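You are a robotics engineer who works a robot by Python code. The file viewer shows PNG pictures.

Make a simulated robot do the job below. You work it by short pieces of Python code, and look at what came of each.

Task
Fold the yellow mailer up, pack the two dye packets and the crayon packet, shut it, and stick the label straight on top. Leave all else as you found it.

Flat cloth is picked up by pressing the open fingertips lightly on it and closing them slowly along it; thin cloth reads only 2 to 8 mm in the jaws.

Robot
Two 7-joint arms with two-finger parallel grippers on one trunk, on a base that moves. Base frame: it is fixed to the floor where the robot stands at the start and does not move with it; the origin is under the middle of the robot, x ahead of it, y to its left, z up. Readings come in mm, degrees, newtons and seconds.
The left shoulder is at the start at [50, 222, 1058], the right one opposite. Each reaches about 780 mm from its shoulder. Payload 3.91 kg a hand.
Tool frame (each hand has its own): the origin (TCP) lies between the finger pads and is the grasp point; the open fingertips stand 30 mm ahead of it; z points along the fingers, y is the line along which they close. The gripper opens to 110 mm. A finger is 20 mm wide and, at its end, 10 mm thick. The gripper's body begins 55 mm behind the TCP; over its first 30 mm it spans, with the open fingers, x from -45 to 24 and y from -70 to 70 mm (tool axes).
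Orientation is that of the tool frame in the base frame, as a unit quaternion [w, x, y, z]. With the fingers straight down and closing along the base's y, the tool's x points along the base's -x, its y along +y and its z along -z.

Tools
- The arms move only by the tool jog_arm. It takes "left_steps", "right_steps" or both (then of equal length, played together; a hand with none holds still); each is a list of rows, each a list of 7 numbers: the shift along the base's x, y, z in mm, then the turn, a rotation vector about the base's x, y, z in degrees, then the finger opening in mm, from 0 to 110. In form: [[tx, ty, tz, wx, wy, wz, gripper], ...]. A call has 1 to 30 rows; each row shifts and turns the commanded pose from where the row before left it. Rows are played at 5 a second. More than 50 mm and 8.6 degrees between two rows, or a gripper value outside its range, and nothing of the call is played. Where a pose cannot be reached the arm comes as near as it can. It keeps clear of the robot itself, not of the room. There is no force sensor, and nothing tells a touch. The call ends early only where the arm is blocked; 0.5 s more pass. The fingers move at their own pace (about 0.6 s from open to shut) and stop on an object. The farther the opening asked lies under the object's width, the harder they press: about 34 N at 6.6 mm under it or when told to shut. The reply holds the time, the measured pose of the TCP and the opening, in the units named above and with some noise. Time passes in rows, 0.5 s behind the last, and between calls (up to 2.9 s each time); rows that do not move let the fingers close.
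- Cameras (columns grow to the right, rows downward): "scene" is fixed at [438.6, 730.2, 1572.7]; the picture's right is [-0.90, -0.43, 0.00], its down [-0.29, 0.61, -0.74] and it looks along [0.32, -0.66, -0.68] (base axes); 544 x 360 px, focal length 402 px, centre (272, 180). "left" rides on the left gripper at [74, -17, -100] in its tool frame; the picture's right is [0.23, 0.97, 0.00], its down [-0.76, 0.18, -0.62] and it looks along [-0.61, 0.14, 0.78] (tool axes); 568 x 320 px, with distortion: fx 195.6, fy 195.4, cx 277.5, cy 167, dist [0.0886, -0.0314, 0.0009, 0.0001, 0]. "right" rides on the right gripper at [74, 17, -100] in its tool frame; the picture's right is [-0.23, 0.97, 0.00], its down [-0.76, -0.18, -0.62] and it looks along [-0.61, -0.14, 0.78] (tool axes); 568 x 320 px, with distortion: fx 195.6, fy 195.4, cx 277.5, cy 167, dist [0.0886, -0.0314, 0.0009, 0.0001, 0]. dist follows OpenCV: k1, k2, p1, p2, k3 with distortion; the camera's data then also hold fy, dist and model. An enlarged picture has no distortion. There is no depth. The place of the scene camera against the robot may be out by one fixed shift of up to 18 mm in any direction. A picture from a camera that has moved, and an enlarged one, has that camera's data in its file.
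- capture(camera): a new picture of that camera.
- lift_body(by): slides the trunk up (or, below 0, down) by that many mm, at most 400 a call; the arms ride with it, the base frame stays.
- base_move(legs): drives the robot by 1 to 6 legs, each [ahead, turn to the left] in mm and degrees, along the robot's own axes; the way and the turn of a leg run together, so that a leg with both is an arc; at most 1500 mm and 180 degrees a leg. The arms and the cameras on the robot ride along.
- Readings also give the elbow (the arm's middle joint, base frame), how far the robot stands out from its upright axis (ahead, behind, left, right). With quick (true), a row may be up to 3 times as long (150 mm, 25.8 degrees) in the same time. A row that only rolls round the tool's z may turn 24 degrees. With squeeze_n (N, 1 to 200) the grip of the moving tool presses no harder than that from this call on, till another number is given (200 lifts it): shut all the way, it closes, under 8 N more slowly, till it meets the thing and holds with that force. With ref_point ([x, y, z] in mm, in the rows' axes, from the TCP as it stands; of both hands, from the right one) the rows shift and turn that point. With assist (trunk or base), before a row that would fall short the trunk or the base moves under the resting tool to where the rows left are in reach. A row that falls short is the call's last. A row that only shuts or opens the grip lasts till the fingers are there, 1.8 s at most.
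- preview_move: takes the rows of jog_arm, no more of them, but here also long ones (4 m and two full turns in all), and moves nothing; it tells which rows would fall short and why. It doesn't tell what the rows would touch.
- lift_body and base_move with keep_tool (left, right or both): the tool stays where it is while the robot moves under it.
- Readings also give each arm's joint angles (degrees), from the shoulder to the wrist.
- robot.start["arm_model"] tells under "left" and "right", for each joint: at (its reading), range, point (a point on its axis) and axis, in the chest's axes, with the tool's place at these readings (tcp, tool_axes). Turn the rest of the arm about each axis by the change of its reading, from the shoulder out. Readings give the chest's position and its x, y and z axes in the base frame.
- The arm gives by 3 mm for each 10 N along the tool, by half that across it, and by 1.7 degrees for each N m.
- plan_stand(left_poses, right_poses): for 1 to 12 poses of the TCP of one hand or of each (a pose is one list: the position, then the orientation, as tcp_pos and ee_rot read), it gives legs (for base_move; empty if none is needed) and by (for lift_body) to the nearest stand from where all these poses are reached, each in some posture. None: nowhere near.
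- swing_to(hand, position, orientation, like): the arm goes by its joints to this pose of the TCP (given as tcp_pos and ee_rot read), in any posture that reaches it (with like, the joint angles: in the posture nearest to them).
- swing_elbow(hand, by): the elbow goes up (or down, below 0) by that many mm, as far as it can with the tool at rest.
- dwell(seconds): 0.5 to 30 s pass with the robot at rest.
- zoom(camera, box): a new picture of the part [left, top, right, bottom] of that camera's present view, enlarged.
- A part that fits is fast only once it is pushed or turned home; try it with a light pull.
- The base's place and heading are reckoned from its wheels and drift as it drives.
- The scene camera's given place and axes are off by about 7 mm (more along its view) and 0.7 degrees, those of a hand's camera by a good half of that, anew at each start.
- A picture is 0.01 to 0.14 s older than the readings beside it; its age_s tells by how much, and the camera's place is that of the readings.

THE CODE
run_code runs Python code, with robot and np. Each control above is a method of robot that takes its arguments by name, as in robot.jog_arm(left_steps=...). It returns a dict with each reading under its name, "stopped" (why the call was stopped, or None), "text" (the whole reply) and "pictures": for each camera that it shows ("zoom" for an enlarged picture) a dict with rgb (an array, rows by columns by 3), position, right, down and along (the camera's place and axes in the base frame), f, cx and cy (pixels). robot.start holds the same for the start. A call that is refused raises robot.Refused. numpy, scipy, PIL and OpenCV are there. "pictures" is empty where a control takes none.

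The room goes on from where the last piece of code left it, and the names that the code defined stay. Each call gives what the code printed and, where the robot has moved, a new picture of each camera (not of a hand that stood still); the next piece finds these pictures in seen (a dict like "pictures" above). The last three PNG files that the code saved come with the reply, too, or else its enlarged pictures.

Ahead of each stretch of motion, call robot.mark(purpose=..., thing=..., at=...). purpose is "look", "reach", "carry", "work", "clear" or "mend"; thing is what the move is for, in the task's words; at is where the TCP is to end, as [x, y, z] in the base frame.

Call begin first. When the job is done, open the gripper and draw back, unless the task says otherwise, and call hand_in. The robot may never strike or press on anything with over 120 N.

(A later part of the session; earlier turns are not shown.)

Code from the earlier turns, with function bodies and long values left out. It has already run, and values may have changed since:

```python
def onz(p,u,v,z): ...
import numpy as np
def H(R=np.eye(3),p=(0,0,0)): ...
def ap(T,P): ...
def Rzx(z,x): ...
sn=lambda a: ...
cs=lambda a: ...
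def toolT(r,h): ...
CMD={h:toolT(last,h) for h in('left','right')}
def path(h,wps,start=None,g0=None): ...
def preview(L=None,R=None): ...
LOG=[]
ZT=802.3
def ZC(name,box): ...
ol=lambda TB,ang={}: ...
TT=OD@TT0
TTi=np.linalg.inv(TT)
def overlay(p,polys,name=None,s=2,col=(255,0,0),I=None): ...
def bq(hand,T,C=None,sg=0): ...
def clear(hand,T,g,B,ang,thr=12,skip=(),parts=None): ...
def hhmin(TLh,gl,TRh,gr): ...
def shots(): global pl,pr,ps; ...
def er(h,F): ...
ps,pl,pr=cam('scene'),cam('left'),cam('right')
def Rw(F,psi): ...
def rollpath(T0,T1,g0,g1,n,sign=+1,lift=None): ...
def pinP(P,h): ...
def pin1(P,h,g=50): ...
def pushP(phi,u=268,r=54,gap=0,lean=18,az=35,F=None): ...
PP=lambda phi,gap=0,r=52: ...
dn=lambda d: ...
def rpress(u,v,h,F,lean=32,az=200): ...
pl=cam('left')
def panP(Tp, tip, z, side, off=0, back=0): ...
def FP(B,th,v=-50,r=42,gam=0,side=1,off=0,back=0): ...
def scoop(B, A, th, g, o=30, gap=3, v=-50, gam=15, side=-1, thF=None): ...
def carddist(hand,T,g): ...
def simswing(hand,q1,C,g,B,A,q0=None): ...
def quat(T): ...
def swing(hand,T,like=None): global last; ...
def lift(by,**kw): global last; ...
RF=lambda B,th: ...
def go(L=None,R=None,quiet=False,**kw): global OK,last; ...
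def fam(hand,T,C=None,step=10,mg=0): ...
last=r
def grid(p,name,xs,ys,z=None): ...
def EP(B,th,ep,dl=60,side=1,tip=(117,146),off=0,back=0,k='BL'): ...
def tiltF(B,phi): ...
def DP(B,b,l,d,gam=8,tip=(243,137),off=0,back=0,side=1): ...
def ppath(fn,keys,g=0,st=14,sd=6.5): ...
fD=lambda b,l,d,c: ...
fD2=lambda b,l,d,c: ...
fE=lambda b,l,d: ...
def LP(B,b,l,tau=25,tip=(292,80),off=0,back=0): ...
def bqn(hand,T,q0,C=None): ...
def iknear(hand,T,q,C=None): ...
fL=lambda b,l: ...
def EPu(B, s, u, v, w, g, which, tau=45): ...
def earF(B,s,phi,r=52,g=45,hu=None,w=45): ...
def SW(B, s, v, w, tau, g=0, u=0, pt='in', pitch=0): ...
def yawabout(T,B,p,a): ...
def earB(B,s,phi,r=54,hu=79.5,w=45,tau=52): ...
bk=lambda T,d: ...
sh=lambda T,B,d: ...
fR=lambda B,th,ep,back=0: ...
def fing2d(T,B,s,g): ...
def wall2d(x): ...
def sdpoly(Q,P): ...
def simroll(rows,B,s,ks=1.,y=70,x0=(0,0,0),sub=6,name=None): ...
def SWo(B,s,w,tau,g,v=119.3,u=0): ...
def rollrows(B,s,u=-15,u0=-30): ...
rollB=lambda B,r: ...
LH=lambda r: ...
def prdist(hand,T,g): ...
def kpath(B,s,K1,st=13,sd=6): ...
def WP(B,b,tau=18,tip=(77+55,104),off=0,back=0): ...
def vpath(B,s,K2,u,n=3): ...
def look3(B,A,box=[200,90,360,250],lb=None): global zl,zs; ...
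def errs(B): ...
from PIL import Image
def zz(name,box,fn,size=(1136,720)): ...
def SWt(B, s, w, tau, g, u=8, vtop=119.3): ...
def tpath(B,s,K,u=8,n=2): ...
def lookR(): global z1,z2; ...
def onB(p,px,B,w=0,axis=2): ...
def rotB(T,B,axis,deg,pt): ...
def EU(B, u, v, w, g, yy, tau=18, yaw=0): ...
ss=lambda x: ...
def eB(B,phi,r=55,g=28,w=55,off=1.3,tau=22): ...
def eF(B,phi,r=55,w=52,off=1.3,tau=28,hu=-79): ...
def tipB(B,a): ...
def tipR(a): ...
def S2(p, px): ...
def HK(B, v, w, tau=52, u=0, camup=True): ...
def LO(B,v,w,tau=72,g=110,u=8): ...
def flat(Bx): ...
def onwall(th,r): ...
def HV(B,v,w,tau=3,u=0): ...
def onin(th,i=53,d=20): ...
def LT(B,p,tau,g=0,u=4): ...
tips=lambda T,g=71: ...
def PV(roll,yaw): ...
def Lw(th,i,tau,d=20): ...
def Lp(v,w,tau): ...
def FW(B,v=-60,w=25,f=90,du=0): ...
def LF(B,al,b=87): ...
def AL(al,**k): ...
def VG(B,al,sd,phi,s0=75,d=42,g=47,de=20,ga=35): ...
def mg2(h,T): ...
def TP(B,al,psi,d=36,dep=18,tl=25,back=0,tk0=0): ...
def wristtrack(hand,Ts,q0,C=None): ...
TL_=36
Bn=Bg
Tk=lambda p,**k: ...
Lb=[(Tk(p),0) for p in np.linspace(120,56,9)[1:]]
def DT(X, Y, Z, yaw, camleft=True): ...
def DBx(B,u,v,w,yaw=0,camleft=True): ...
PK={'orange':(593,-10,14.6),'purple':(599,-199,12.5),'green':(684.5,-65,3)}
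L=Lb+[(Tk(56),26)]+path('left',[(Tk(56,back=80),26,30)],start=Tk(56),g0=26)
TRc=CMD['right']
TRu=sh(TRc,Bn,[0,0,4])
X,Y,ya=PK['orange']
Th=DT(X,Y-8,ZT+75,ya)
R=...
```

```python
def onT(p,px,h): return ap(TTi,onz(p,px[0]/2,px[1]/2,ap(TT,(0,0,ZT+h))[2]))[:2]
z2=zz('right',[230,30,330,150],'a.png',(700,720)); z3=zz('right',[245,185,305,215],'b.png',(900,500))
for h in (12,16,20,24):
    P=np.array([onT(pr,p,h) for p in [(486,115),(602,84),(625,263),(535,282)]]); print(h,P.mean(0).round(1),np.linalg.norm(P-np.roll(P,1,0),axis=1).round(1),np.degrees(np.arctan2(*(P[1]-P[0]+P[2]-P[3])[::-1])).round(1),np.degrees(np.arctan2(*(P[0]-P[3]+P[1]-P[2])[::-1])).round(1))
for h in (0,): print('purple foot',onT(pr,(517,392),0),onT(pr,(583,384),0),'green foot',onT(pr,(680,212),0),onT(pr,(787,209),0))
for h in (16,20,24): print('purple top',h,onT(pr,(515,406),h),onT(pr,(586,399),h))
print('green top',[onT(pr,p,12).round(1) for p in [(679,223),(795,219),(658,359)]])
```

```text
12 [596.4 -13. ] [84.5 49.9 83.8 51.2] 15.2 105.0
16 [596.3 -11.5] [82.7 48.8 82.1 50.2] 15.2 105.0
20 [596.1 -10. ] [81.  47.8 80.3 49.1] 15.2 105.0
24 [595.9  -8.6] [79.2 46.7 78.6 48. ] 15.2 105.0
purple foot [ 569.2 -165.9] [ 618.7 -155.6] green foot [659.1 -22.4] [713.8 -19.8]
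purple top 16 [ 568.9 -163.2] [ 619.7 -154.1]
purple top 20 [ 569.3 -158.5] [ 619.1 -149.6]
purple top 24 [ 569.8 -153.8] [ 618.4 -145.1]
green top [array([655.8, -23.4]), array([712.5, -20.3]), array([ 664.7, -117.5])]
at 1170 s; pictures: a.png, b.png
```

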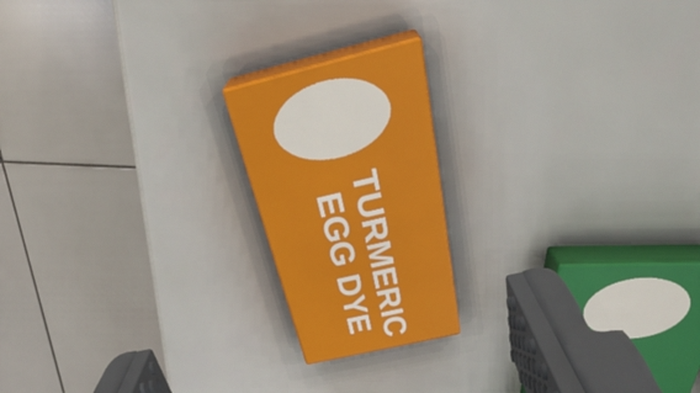

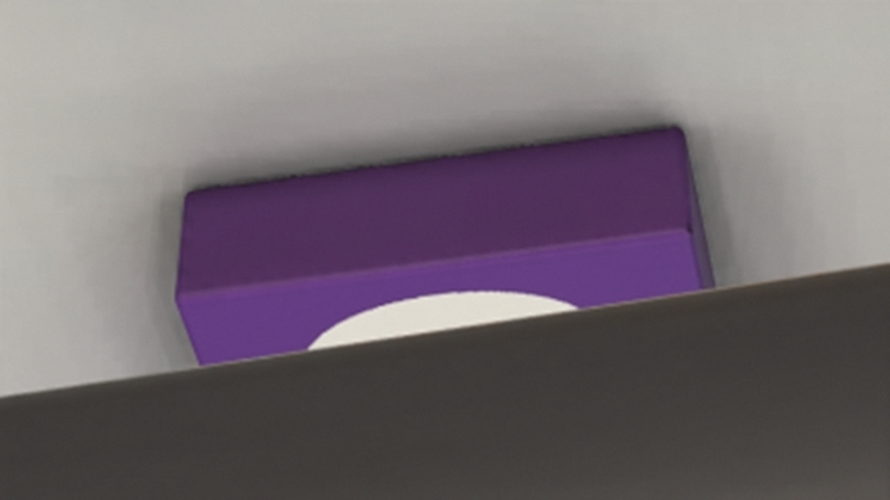

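```python
X,Y,ya=596.3,-12,15.1
Tg=DT(X,Y,ZT+2.5,ya)
R=path('right',[(DT(X,Y,ZT+22,ya),70,30),(Tg,68,12)])+[(Tg,68),(Tg,0)]
r=go(None,R,squeeze_n=16); print(r['right_gripper_width'])
def toBox(Tg,v,wtip,yaw=6,u=5):
    Tp=DBx(Bn,u,v,wtip,yaw); Te=DBx(Bn,u,min(v,0)-10,100,yaw+3)
    Tl=sh(Tg,TT,[0,25,80]); Tm=DBx(Bn,u-15,-190,108,yaw+3)
    return Tp,path('right',[(sh(Tg,TT,[0,0,15]),0,15),(Tl,0,35),(Tm,0,48),(Te,0,42),(DBx(Bn,u,v,45,yaw),0,35),(DBx(Bn,u,v,wtip+10,yaw),0,18)],start=Tg,g0=0)
Tp,R=toBox(Tg,44,4.3); preview(None,R+[(Tp,0)])
print([c for T,g in R+[(Tp,0)] for c in clear('right',T,60,Bn,AL(-18,tk=64),9) if c[1] not in('table','base')],min(hhmin(CMD['left'],26,T,50) for T,g in R))
```

```text
left tcp [ 885.5  315.1 1103.9] err [0.1 0.1 1.4] rot err [0.  0.1 0. ] grip 25.9 q [90.4, 55.6, -95.4, 113.4, 106.5, -24.2, 115.4]
right tcp [ 547.7 -235.8  834.2] err [ 0.3 -0.4  0.4] rot err [-0.1  0.1  0.2] grip 51.3 q [54.0, 102.6, -102.8, 106.2, 82.7, -41.9, 96.3]
t 1172.9 chest [409.1, 302.0, 1217.1] stopped None
51.3
preview 20 rows: every row is in reach
[('body', 'lid', 8), ('body', 'lid', 5)] 59.94249469415678
at 1173 s; pictures: scene, right
```

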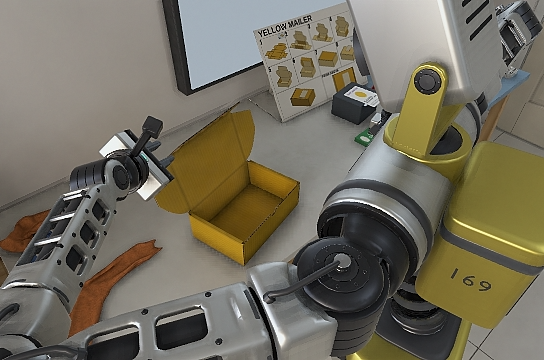

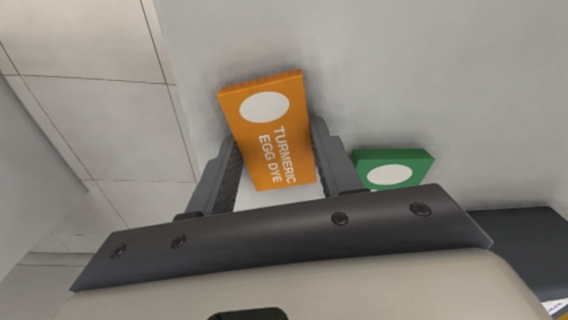

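```python
Tp,R=toBox(Tg,44,4.3,yaw=5,u=1)
robot.mark(purpose='carry',thing='orange dye packet',at=[float(x) for x in Tp[:3,3]])
r=go(None,R+[(Tp,0)]); e_=er('right',Bn); print(e_)
shots(); z1=zz('scene',[160,130,320,280],'s.png')
```

```text
left tcp [ 885.6  315.3 1103.9] err [0.2 0.3 1.4] rot err [0.  0.1 0. ] grip 25.9 q [90.6, 55.6, -95.3, 113.5, 106.6, -24.4, 115.5]
right tcp [803.  193.2 837.5] err [-2.  -0.5  0.6] rot err [-0.3 -0.4  0. ] grip 51.3 q [61.4, 23.7, -89.3, 93.0, 62.7, -81.0, 157.1]
t 1177.3 chest [409.1, 301.4, 1216.9] stopped None
(array([-1.9, -0.8,  0.6]), array([-0.2, -0.4,  0. ]), 51.3)
at 1177 s; pictures: scene, right, l.png, r.png, s.png
```

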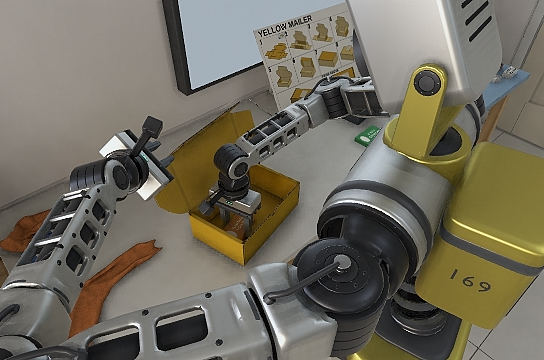

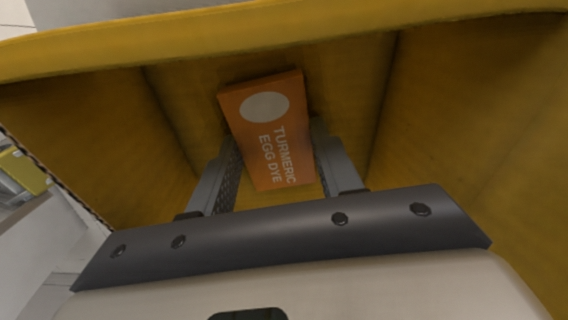

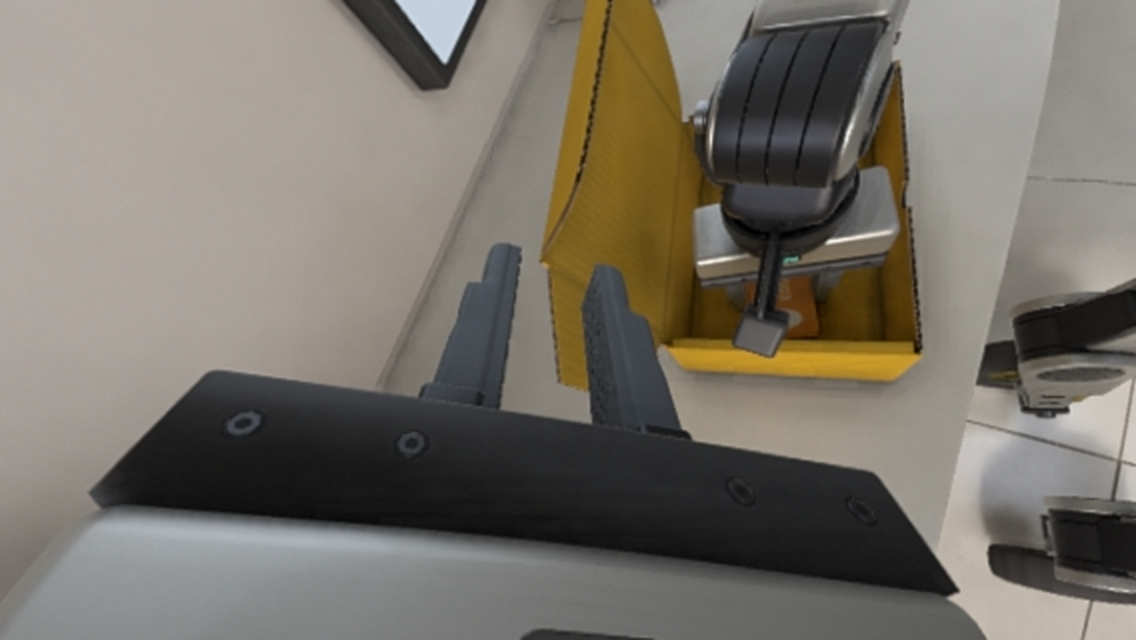

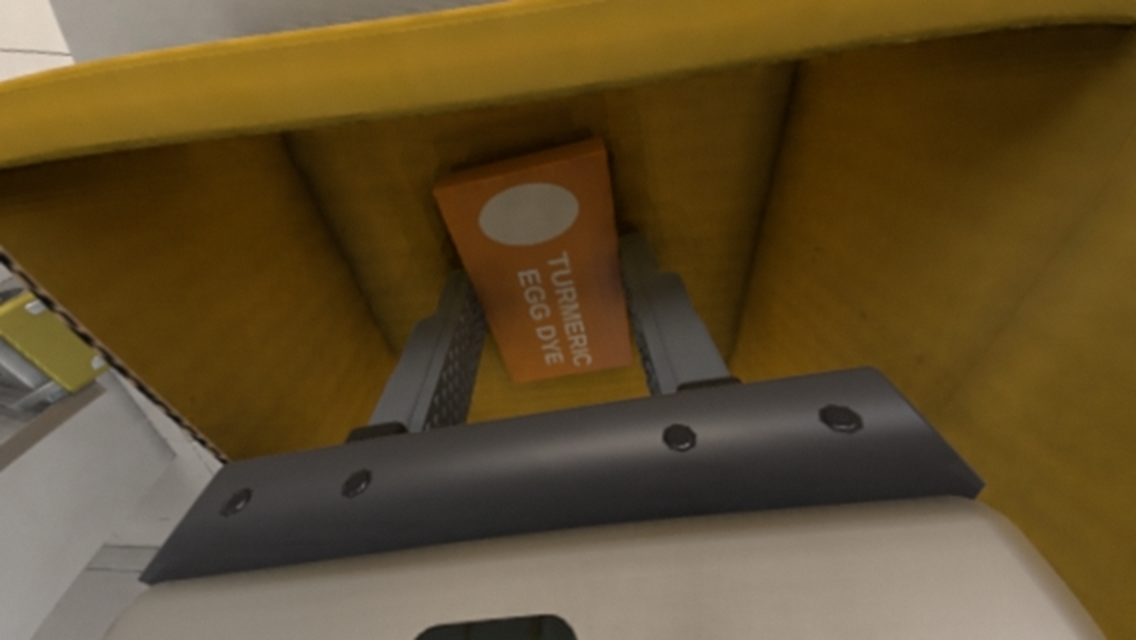

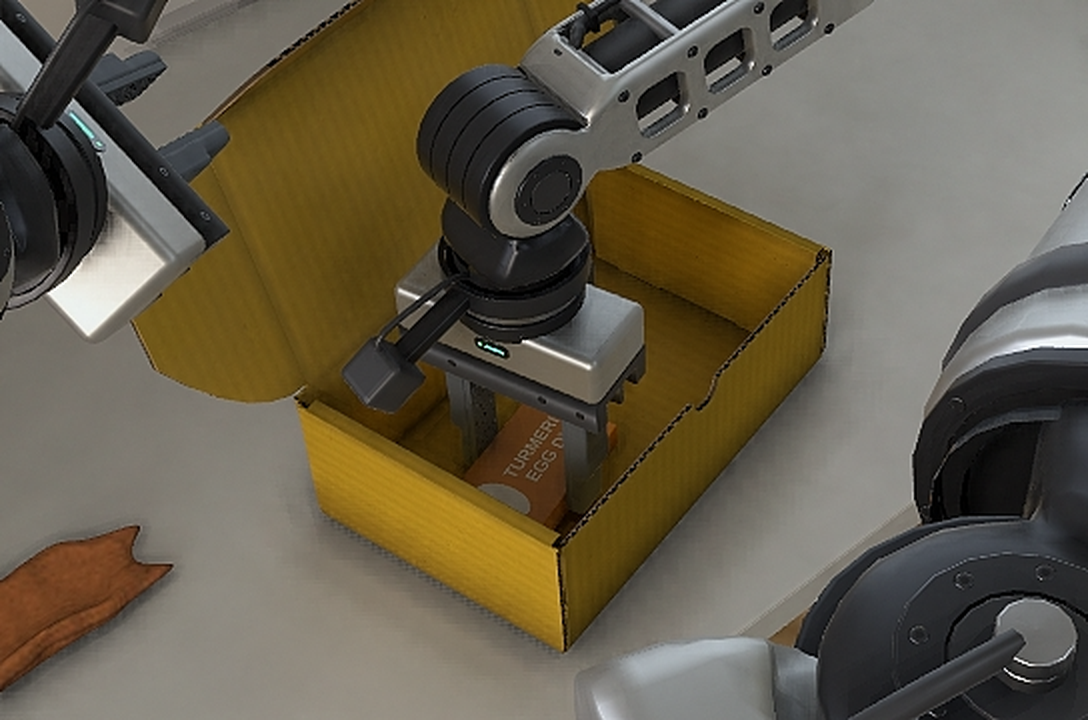

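```python
def fromBox(Tp,v,Th,yaw=5,u=1):
    T0=sh(Tp,Bn,[0,0,-1])
    return [(T0,0),(T0,63)]+path('right',[(DBx(Bn,u,v,40,yaw),64,36),(DBx(Bn,u-3,min(v,0)-15,98,yaw+3),66,42),(DBx(Bn,u-15,-150,104,yaw+3),70,48),(Th,72,48)],start=T0,g0=63)
X,Y,ya=602.3,-200.7,11.5
R=fromBox(Tp,44,DT(X,Y-4,ZT+62,ya)); preview(None,R); print(min(prdist('right',T,g) for T,g in R))
robot.mark(purpose='reach',thing='purple dye packet',at=[float(x) for x in DT(X,Y,ZT+3,ya)[:3,3]])
r=go(None,R)
shots(); z1=zz('scene',[160,130,320,280],'s.png')
```

```text
preview 20 rows: every row is in reach
53
left tcp [ 885.7  315.4 1103.8] err [0.3 0.4 1.3] rot err [-0.   0.1  0.2] grip 25.9 q [90.2, 55.6, -95.4, 113.4, 106.4, -24.1, 115.3]
right tcp [ 479.6 -418.7  898.6] err [-0.2 -2.8  5.3] rot err [-0.1 -0.1  0.1] grip 70.8 q [62.2, 104.1, -104.0, 66.0, 116.3, -56.5, 46.9]
t 1182.1 chest [409.7, 303.5, 1217.9] stopped None
at 1182 s; pictures: scene, right, l.png, r.png, s.png
```

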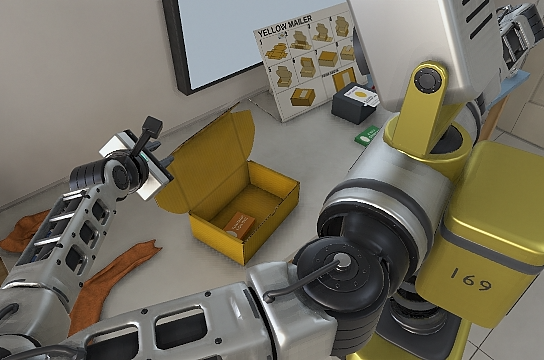

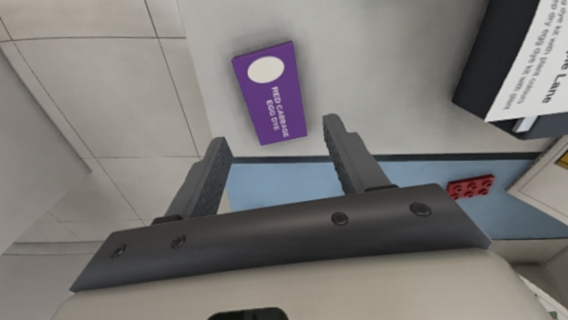

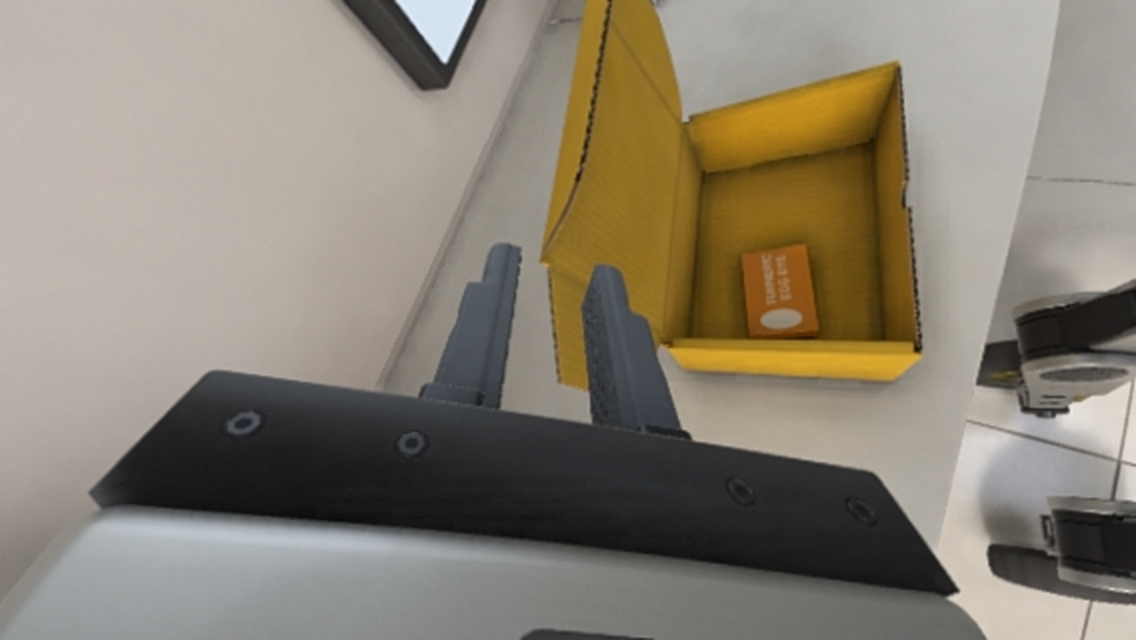

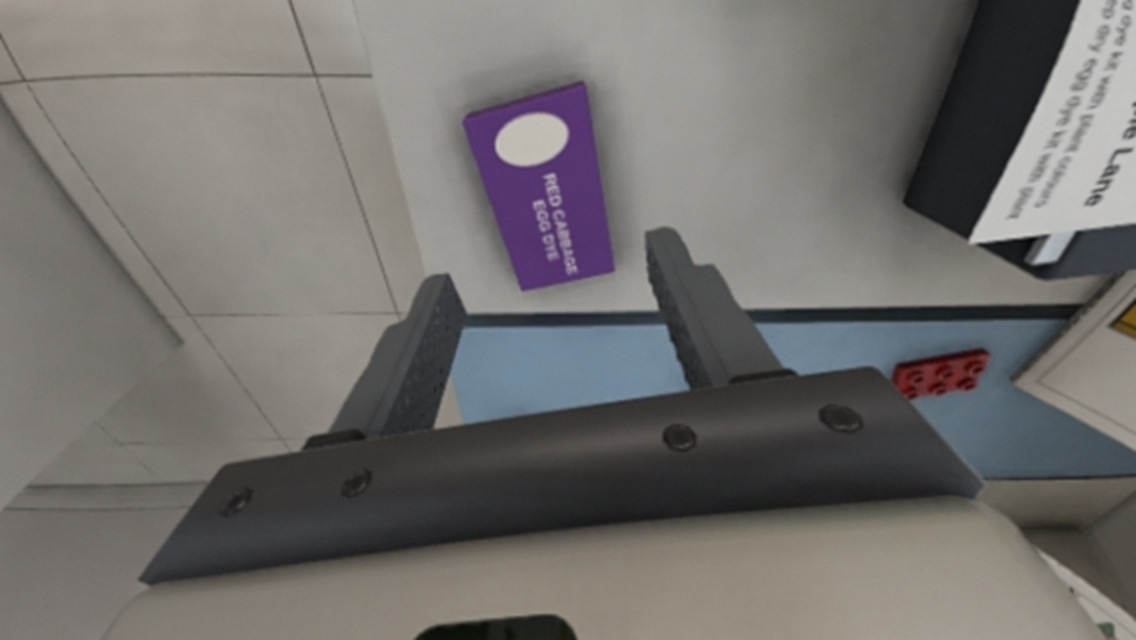

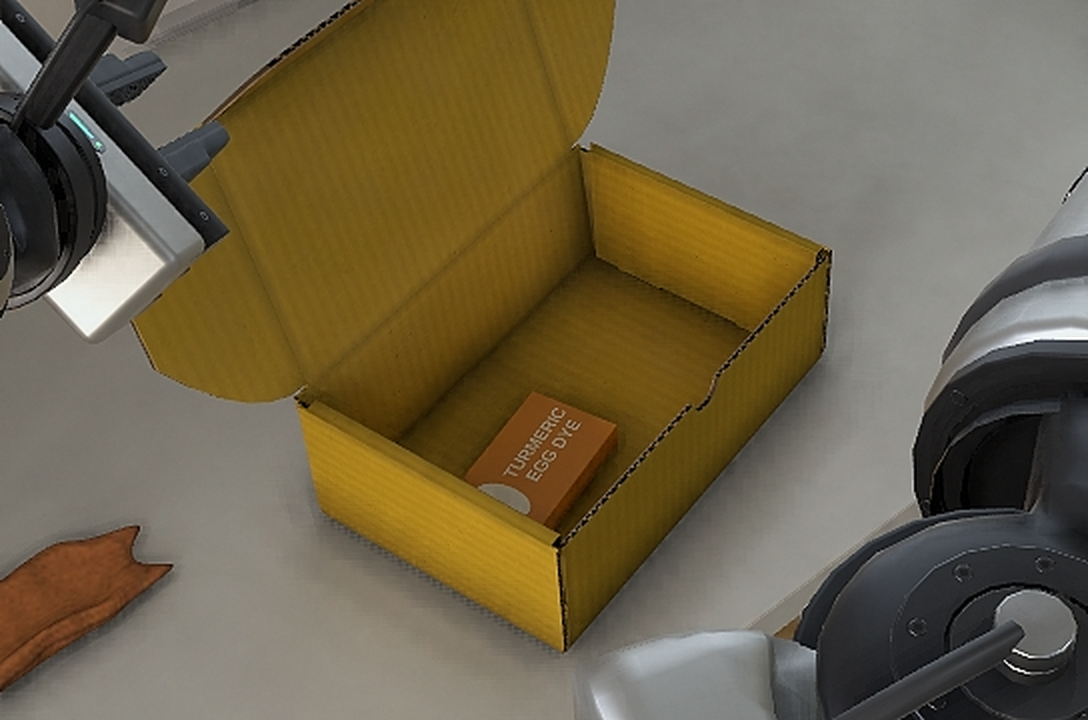

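```python
prA=pr; prAz=ZC('right',[420,0,568,160])
P=np.array([onT(pr,p,14) for p in [(465,121),(585,84),(614,271),(523,290)]]); c=P.mean(0); ya=float(np.degrees(np.arctan2(*(P[0]-P[3]+P[1]-P[2])[::-1]))-90); print(c,ya,np.linalg.norm(P-np.roll(P,1,0),axis=1).round(1))
X,Y=c; Tg=DT(X,Y,ZT+2.5,ya)
R=path('right',[(DT(X,Y,ZT+20,ya),70,24),(Tg,68,10)])+[(Tg,68),(Tg,0)]
r=go(None,R); print(r['right_gripper_width'])
if 48<r['right_gripper_width']<54:
    Tp=DBx(Bn,1,-44,3.8,5)
    R=path('right',[(sh(Tg,TT,[0,0,15]),0,15),(sh(Tg,TT,[0,40,65]),0,38),(DBx(Bn,-14,-200,108,8),0,48),(DBx(Bn,1,-50,98,6),0,42),(DBx(Bn,1,-44,45,5),0,30),(DBx(Bn,1,-44,14,5),0,18),(Tp,0,10)],start=Tg,g0=0)
    preview(None,R); robot.mark(purpose='carry',thing='purple dye packet',at=[float(x) for x in Tp[:3,3]])
    r=go(None,R)
shots(); z1=zz('scene',[160,130,320,280],'s.png')
```

```text
[ 602.6 -200.2] 12.37149666478588 [83.  49.8 84.1 50. ]
left tcp [ 885.6  315.2 1103.9] err [0.2 0.2 1.4] rot err [-0.1  0.1  0.2] grip 25.9 q [90.2, 55.5, -95.4, 113.4, 106.5, -24.1, 115.3]
right tcp [ 480.7 -412.5  834.5] err [-1.1 -0.7  0.7] rot err [-0.2 -0.1 -0. ] grip 50.5 q [60.5, 95.4, -116.8, 59.8, 129.5, -45.8, 40.4]
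t 1184.9 chest [409.6, 303.3, 1217.9] stopped None
50.5
preview 22 rows: every row is in reach
left tcp [ 885.2  315.2 1104.1] err [-0.2  0.2  1.6] rot err [-0.1  0.1  0.2] grip 25.9 q [90.6, 55.6, -95.3, 113.5, 106.6, -24.4, 115.5]
right tcp [795.  105.7 837.8] err [ 1.2 -0.8  1.4] rot err [-0.1 -0.1 -0.1] grip 50.8 q [59.1, 38.4, -85.9, 99.5, 63.4, -79.3, 148.4]
t 1189.6 chest [408.0, 302.1, 1215.5] stopped None
at 1190 s; pictures: scene, right, l.png, r.png, s.png
```

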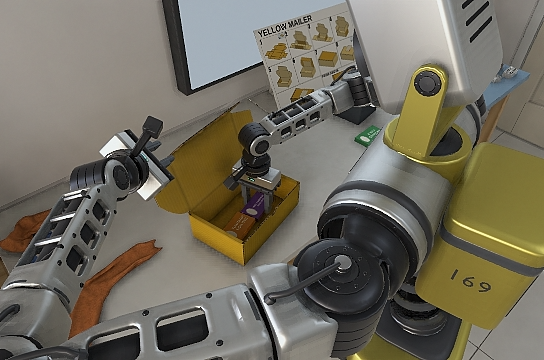

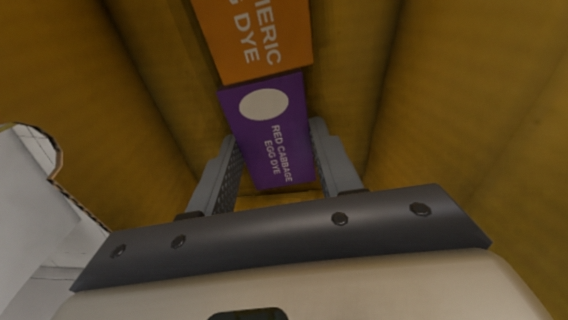

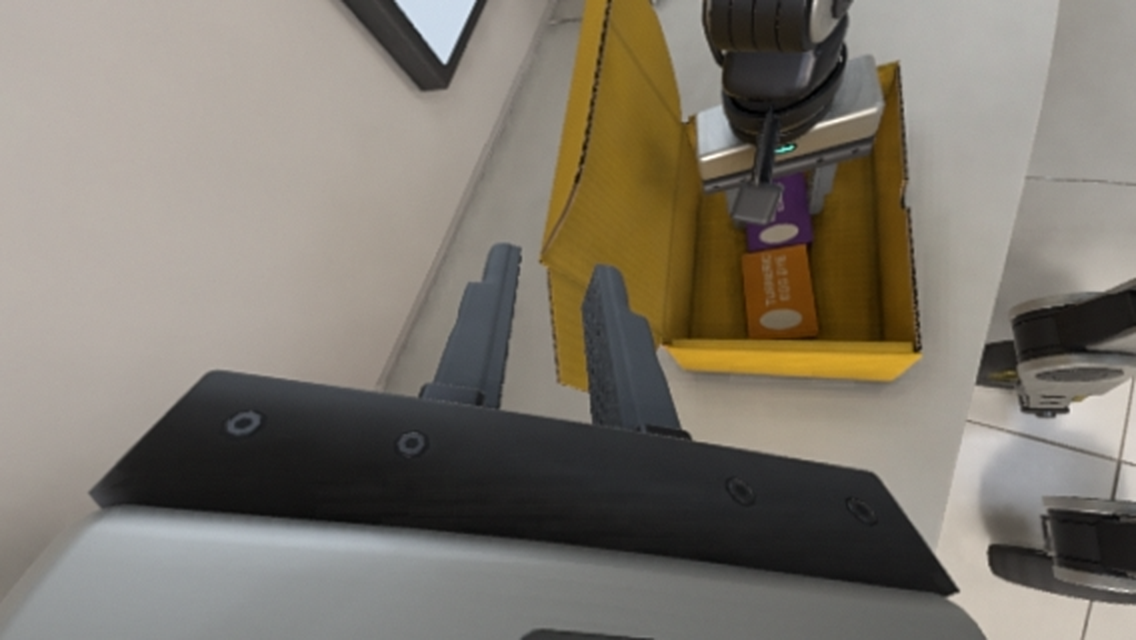

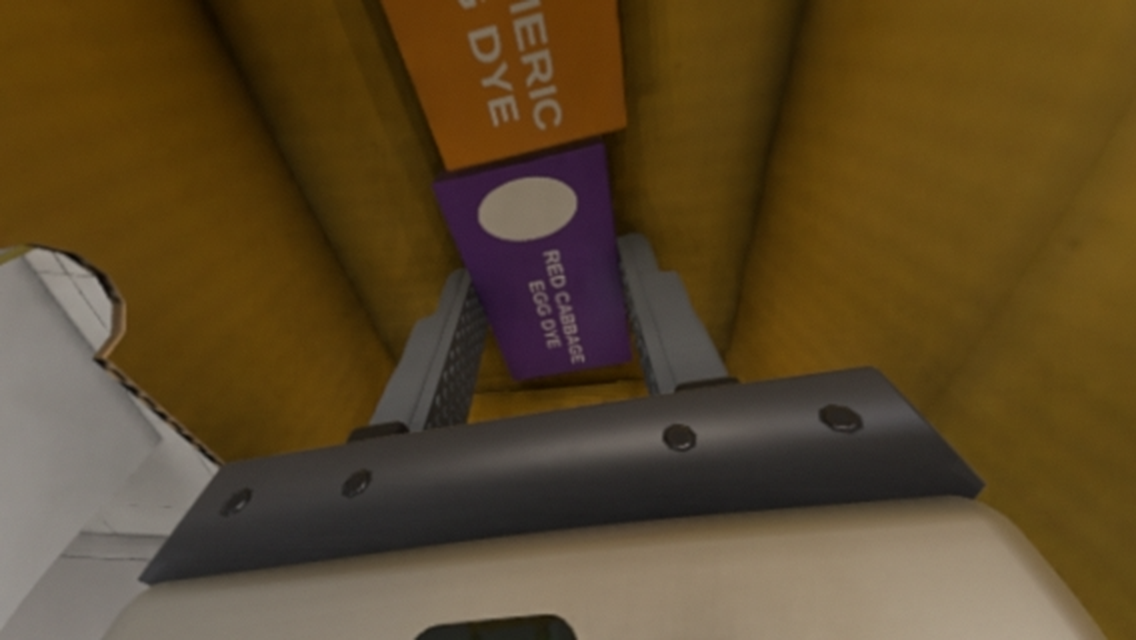

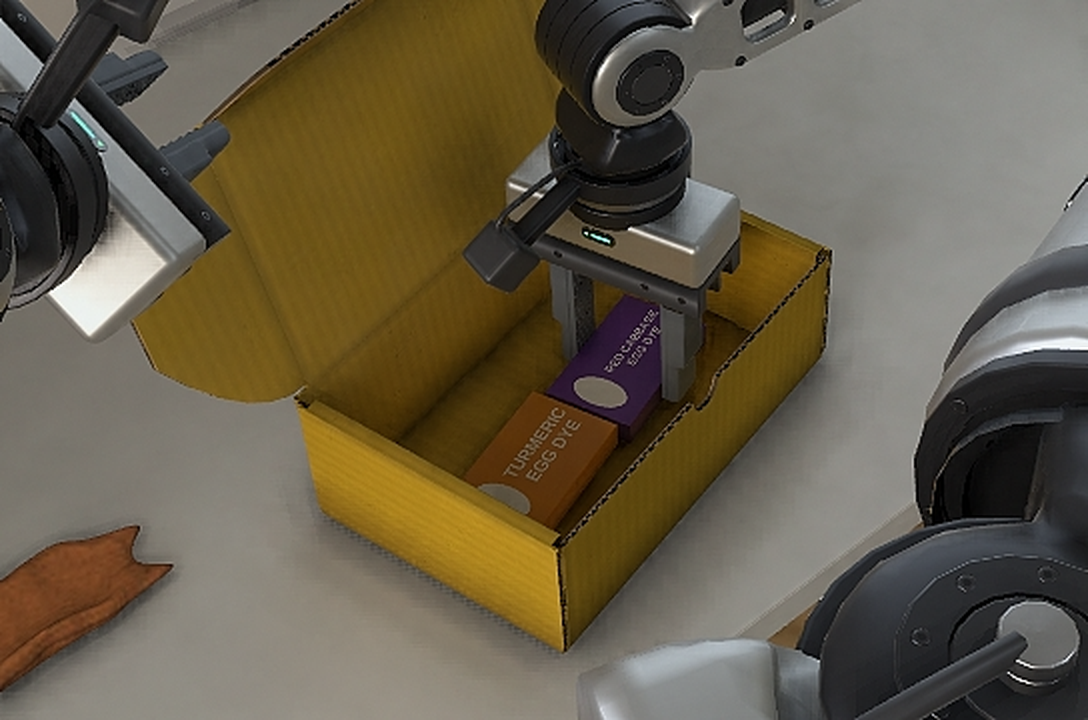

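```python
X,Y,ya=686.5,-64,3.5
print(prdist('right',DT(X,Y,ZT+2.5,ya),72))
R=fromBox(sh(Tp,Bn,[0,0,0.5]),-44,DT(X,Y,ZT+62,ya)); R=[(T,g) for T,g in R]; preview(None,R); print(min(prdist('right',T,g) for T,g in R),min(carddist('right',T,g) for T,g in R))
robot.mark(purpose='reach',thing='crayon packet',at=[float(x) for x in DT(X,Y,ZT+3,ya)[:3,3]])
r=go(None,R)
shots(); z1=zz('scene',[160,130,320,280],'s.png')
```

```text
11
preview 16 rows: every row is in reach
24 193.42797998987513
left tcp [ 885.5  315.2 1104. ] err [0.1 0.2 1.5] rot err [-0.1  0.1  0.2] grip 25.9 q [90.6, 55.6, -95.3, 113.5, 106.6, -24.4, 115.5]
right tcp [ 612.  -318.8  894.9] err [ 0.9 -1.1  1.6] rot err [-0.1  0.2  0.1] grip 77.9 q [56.1, 97.6, -86.6, 87.0, 96.4, -60.2, 89.8]
t 1193.7 chest [408.4, 302.0, 1215.7] stopped None
at 1194 s; pictures: scene, right, l.png, r.png, s.png
```

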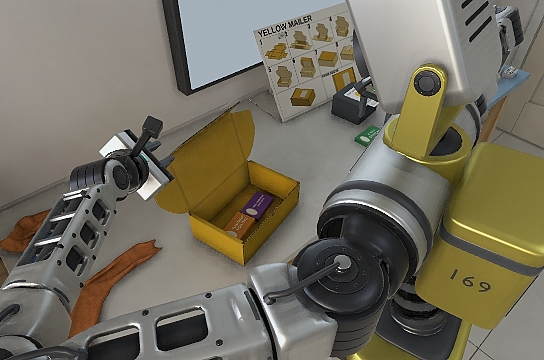

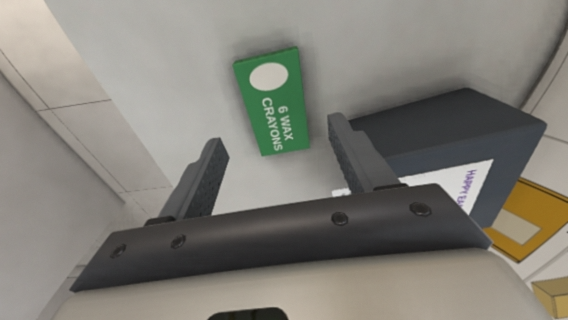

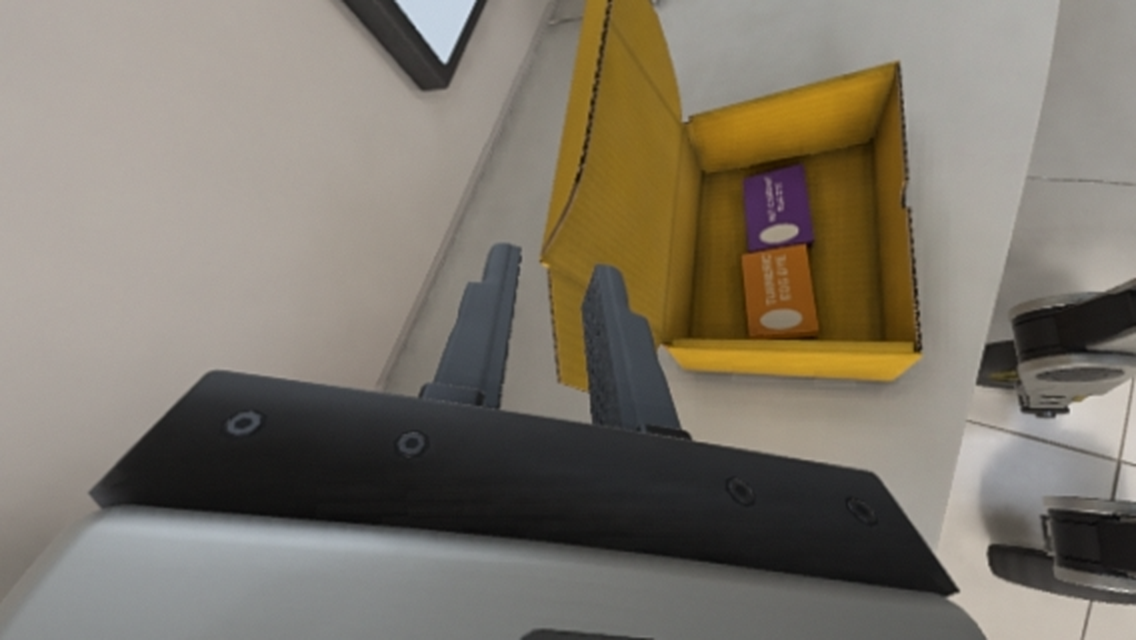

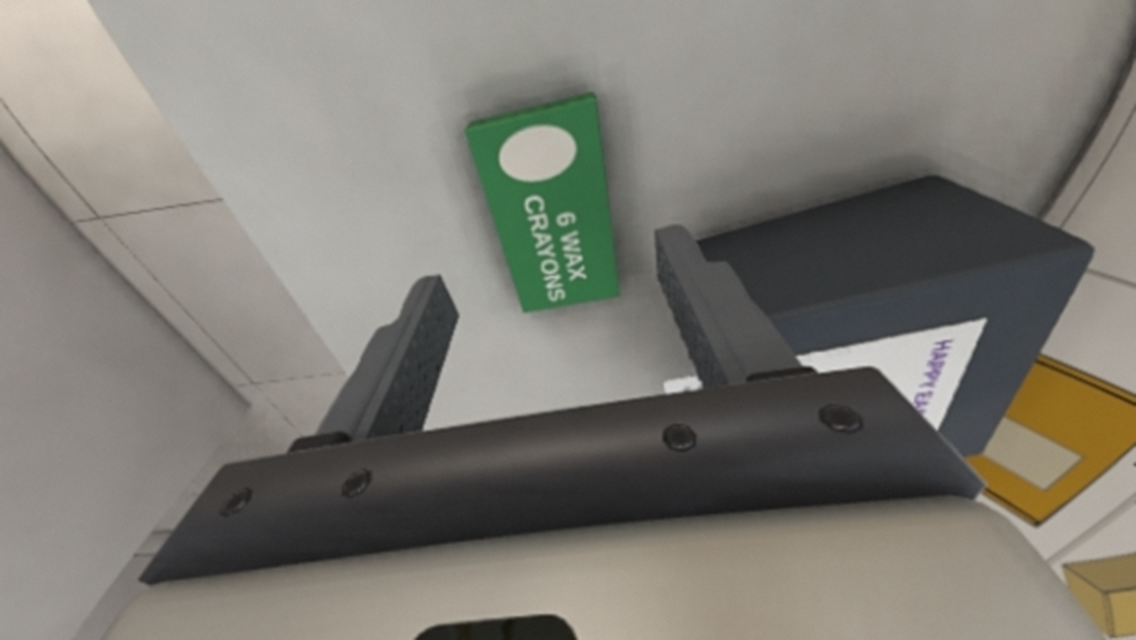

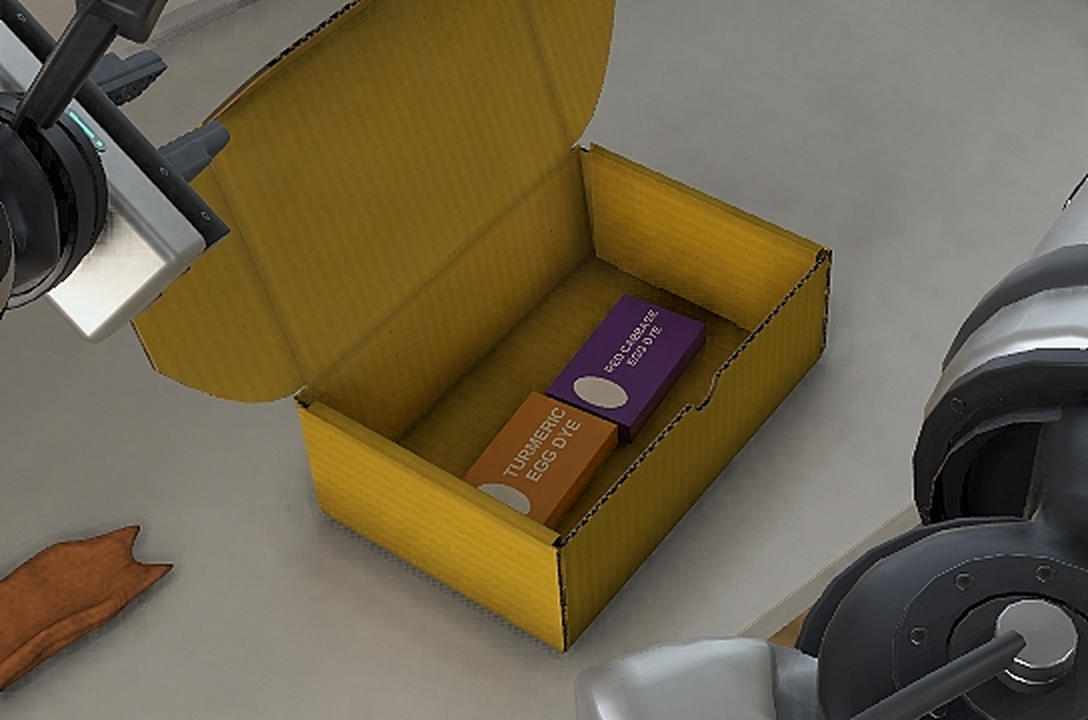

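```python
prB=pr; psB=ZC('scene',[325,75,385,125])
P=np.array([onT(pr,p,12) for p in [(467,129),(596,97),(619,296),(523,312)]]); c=P.mean(0); ya=float(np.degrees(np.arctan2(*(P[0]-P[3]+P[1]-P[2])[::-1]))-90); print(c,ya,np.linalg.norm(P-np.roll(P,1,0),axis=1).round(1))
X,Y=c+np.array([-0.3,5]); Tg=DT(X,Y,ZT+2.5,ya)
R=path('right',[(DT(X,Y,ZT+20,ya),74,24),(Tg,72,10)])+[(Tg,72),(Tg,0)]
r=go(None,R); print(r['right_gripper_width'])
if 52<r['right_gripper_width']<59:
    Tp=DBx(Bn,1,5,18.2,5)
    R=path('right',[(sh(Tg,TT,[0,0,15]),0,15),(sh(Tg,TT,[-12,45,65]),0,38),(DBx(Bn,-14,-200,108,4),0,48),(DBx(Bn,1,-15,98,7),0,42),(DBx(Bn,1,5,50,5),0,30),(DBx(Bn,1,5,27,5),0,18),(Tp,0,10)],start=Tg,g0=0)
    preview(None,R); robot.mark(purpose='carry',thing='crayon packet',at=[float(x) for x in Tp[:3,3]])
    r=go(None,R)
shots(); z1=zz('scene',[160,130,320,280],'s.png')
```

```text
[689.6 -68.2] 2.346097281871252 [94.5 53.5 95.2 54.7]
left tcp [ 885.5  317.6 1103.6] err [0.1 2.6 1.1] rot err [-0.2  0.1  0.2] grip 25.9 q [90.6, 55.6, -95.3, 113.5, 106.6, -24.4, 115.5]
right tcp [ 618.1 -320.9  845.4] err [ 4.1 -2.8 11.6] rot err [-0.5 -1.2 -0.4] grip 0.0 q [51.5, 91.6, -90.1, 80.8, 98.5, -51.0, 89.8]
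t 1198.5 chest [409.2, 304.1, 1214.5] stopped None
0.0
at 1199 s; pictures: scene, right, l.png, r.png, s.png
```

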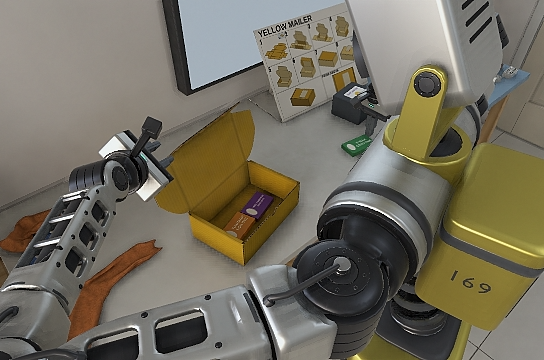

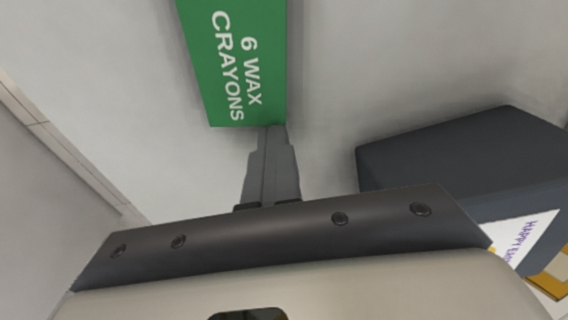

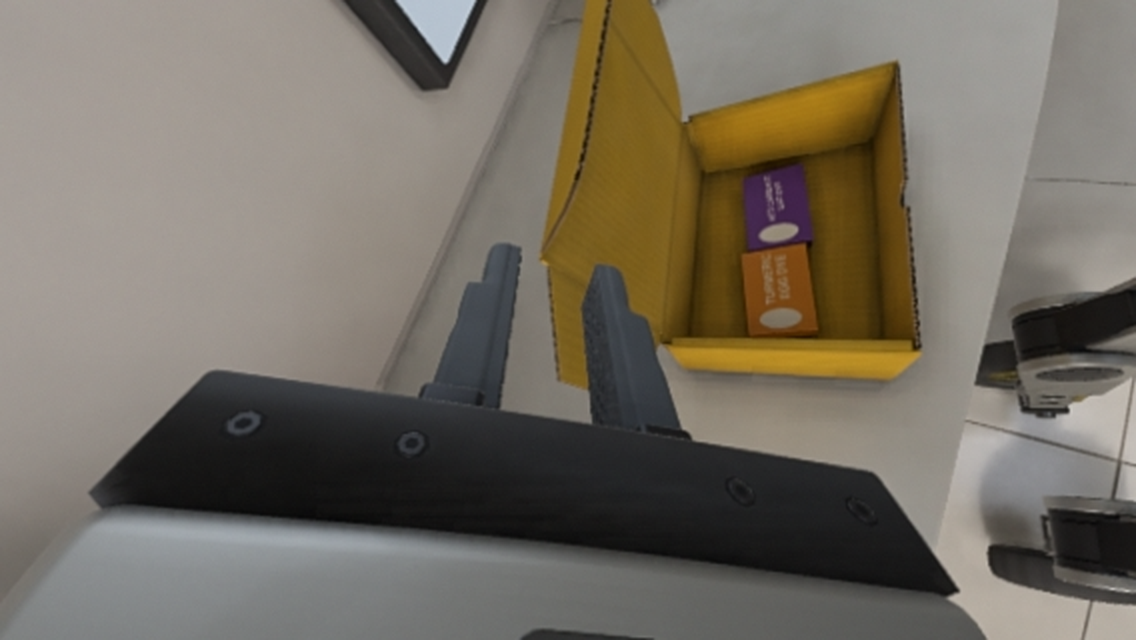

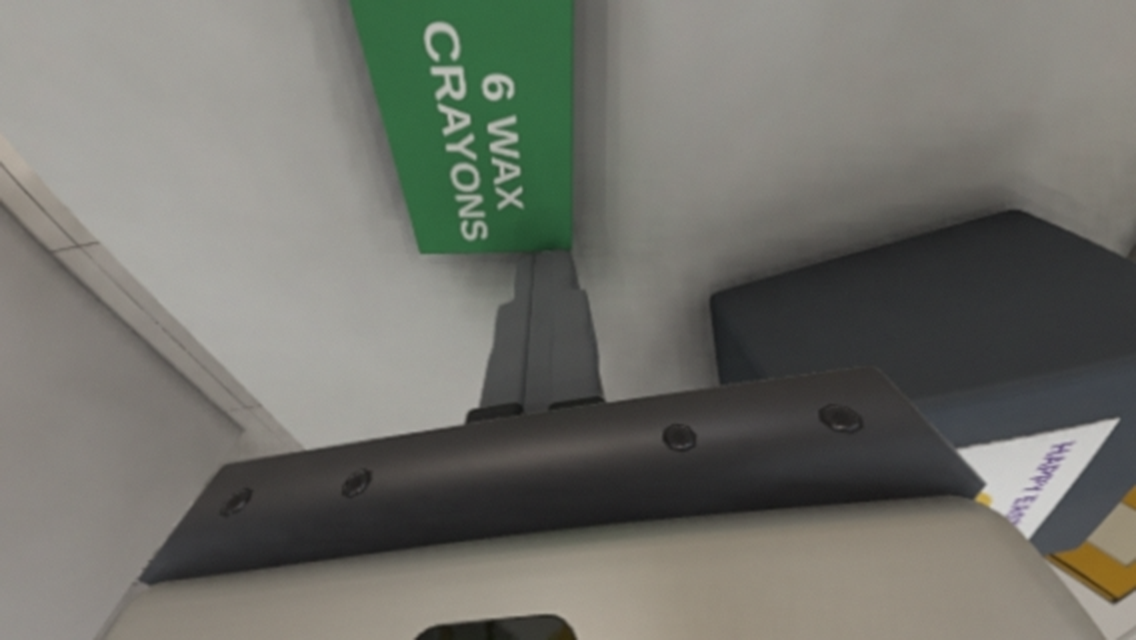

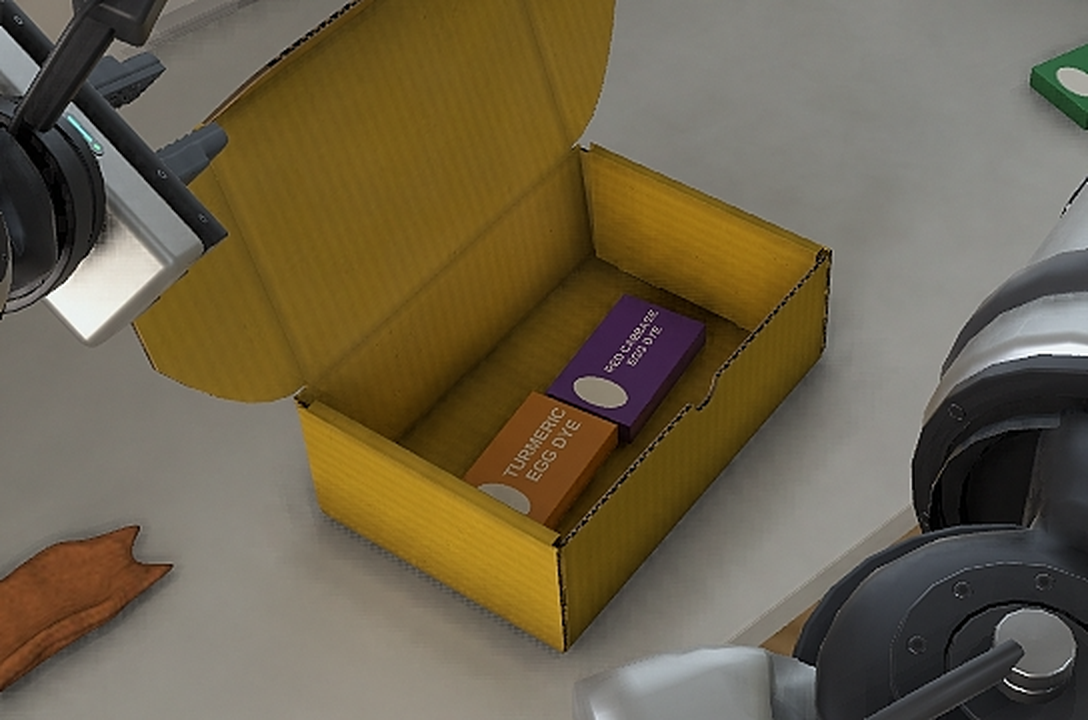

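```python
print([onT(pr,p,12).round(1) for p in [(420,253),(570,249),(351,2),(573,2)]], ap(TTi@toolT(last,'right'),(0,0,30)).round(1))
print('printer foot now',onT(pr,(712,297),0).round(1),onT(pr,(1014,210),0).round(1),'before',onT(prB,(935,176),0).round(1))
print('label far-left corner now',onT(pr,(1120,418),76).round(1),'before',onT(prB,(987,319),76).round(1))
z1=zz('scene',[325,75,400,165],'a.png'); Image.fromarray(psB['rgb']).resize((1088,720)).save('b.png')
for r_ in LOG[-3:]: print(r_['t'],r_['right_tcp_pos'],r_['right_gripper_width'],r_['stopped'])
print([ (ap(TTi,T[:3,3]).round(),round(g,1)) for T,g in R])
```

```text
[array([649.4, -48.1]), array([702.9, -56.9]), array([660.4,  18.1]), array([714.2,   8.7])] [694.8 -64.3 816.4]
printer foot now [759.6 -98.1] [864.4 -81.2] before [865.9 -80.1]
label far-left corner now [ 838.4 -102. ] before [ 840.4 -101.7]
1189.6 [795.0, 105.7, 837.8] 50.8 None
1193.7 [612.0, -318.8, 894.9] 77.9 None
1198.5 [618.1, -320.9, 845.4] 0.0 None
[(array([688., -64., 873.]), 73.0), (array([689., -63., 852.]), 74.0), (array([689., -63., 844.]), 73.0), (array([689., -63., 835.]), 72.0), (array([689., -63., 835.]), 72), (array([689., -63., 835.]), 0)]
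at 1199 s; pictures: a.png, b.png
```

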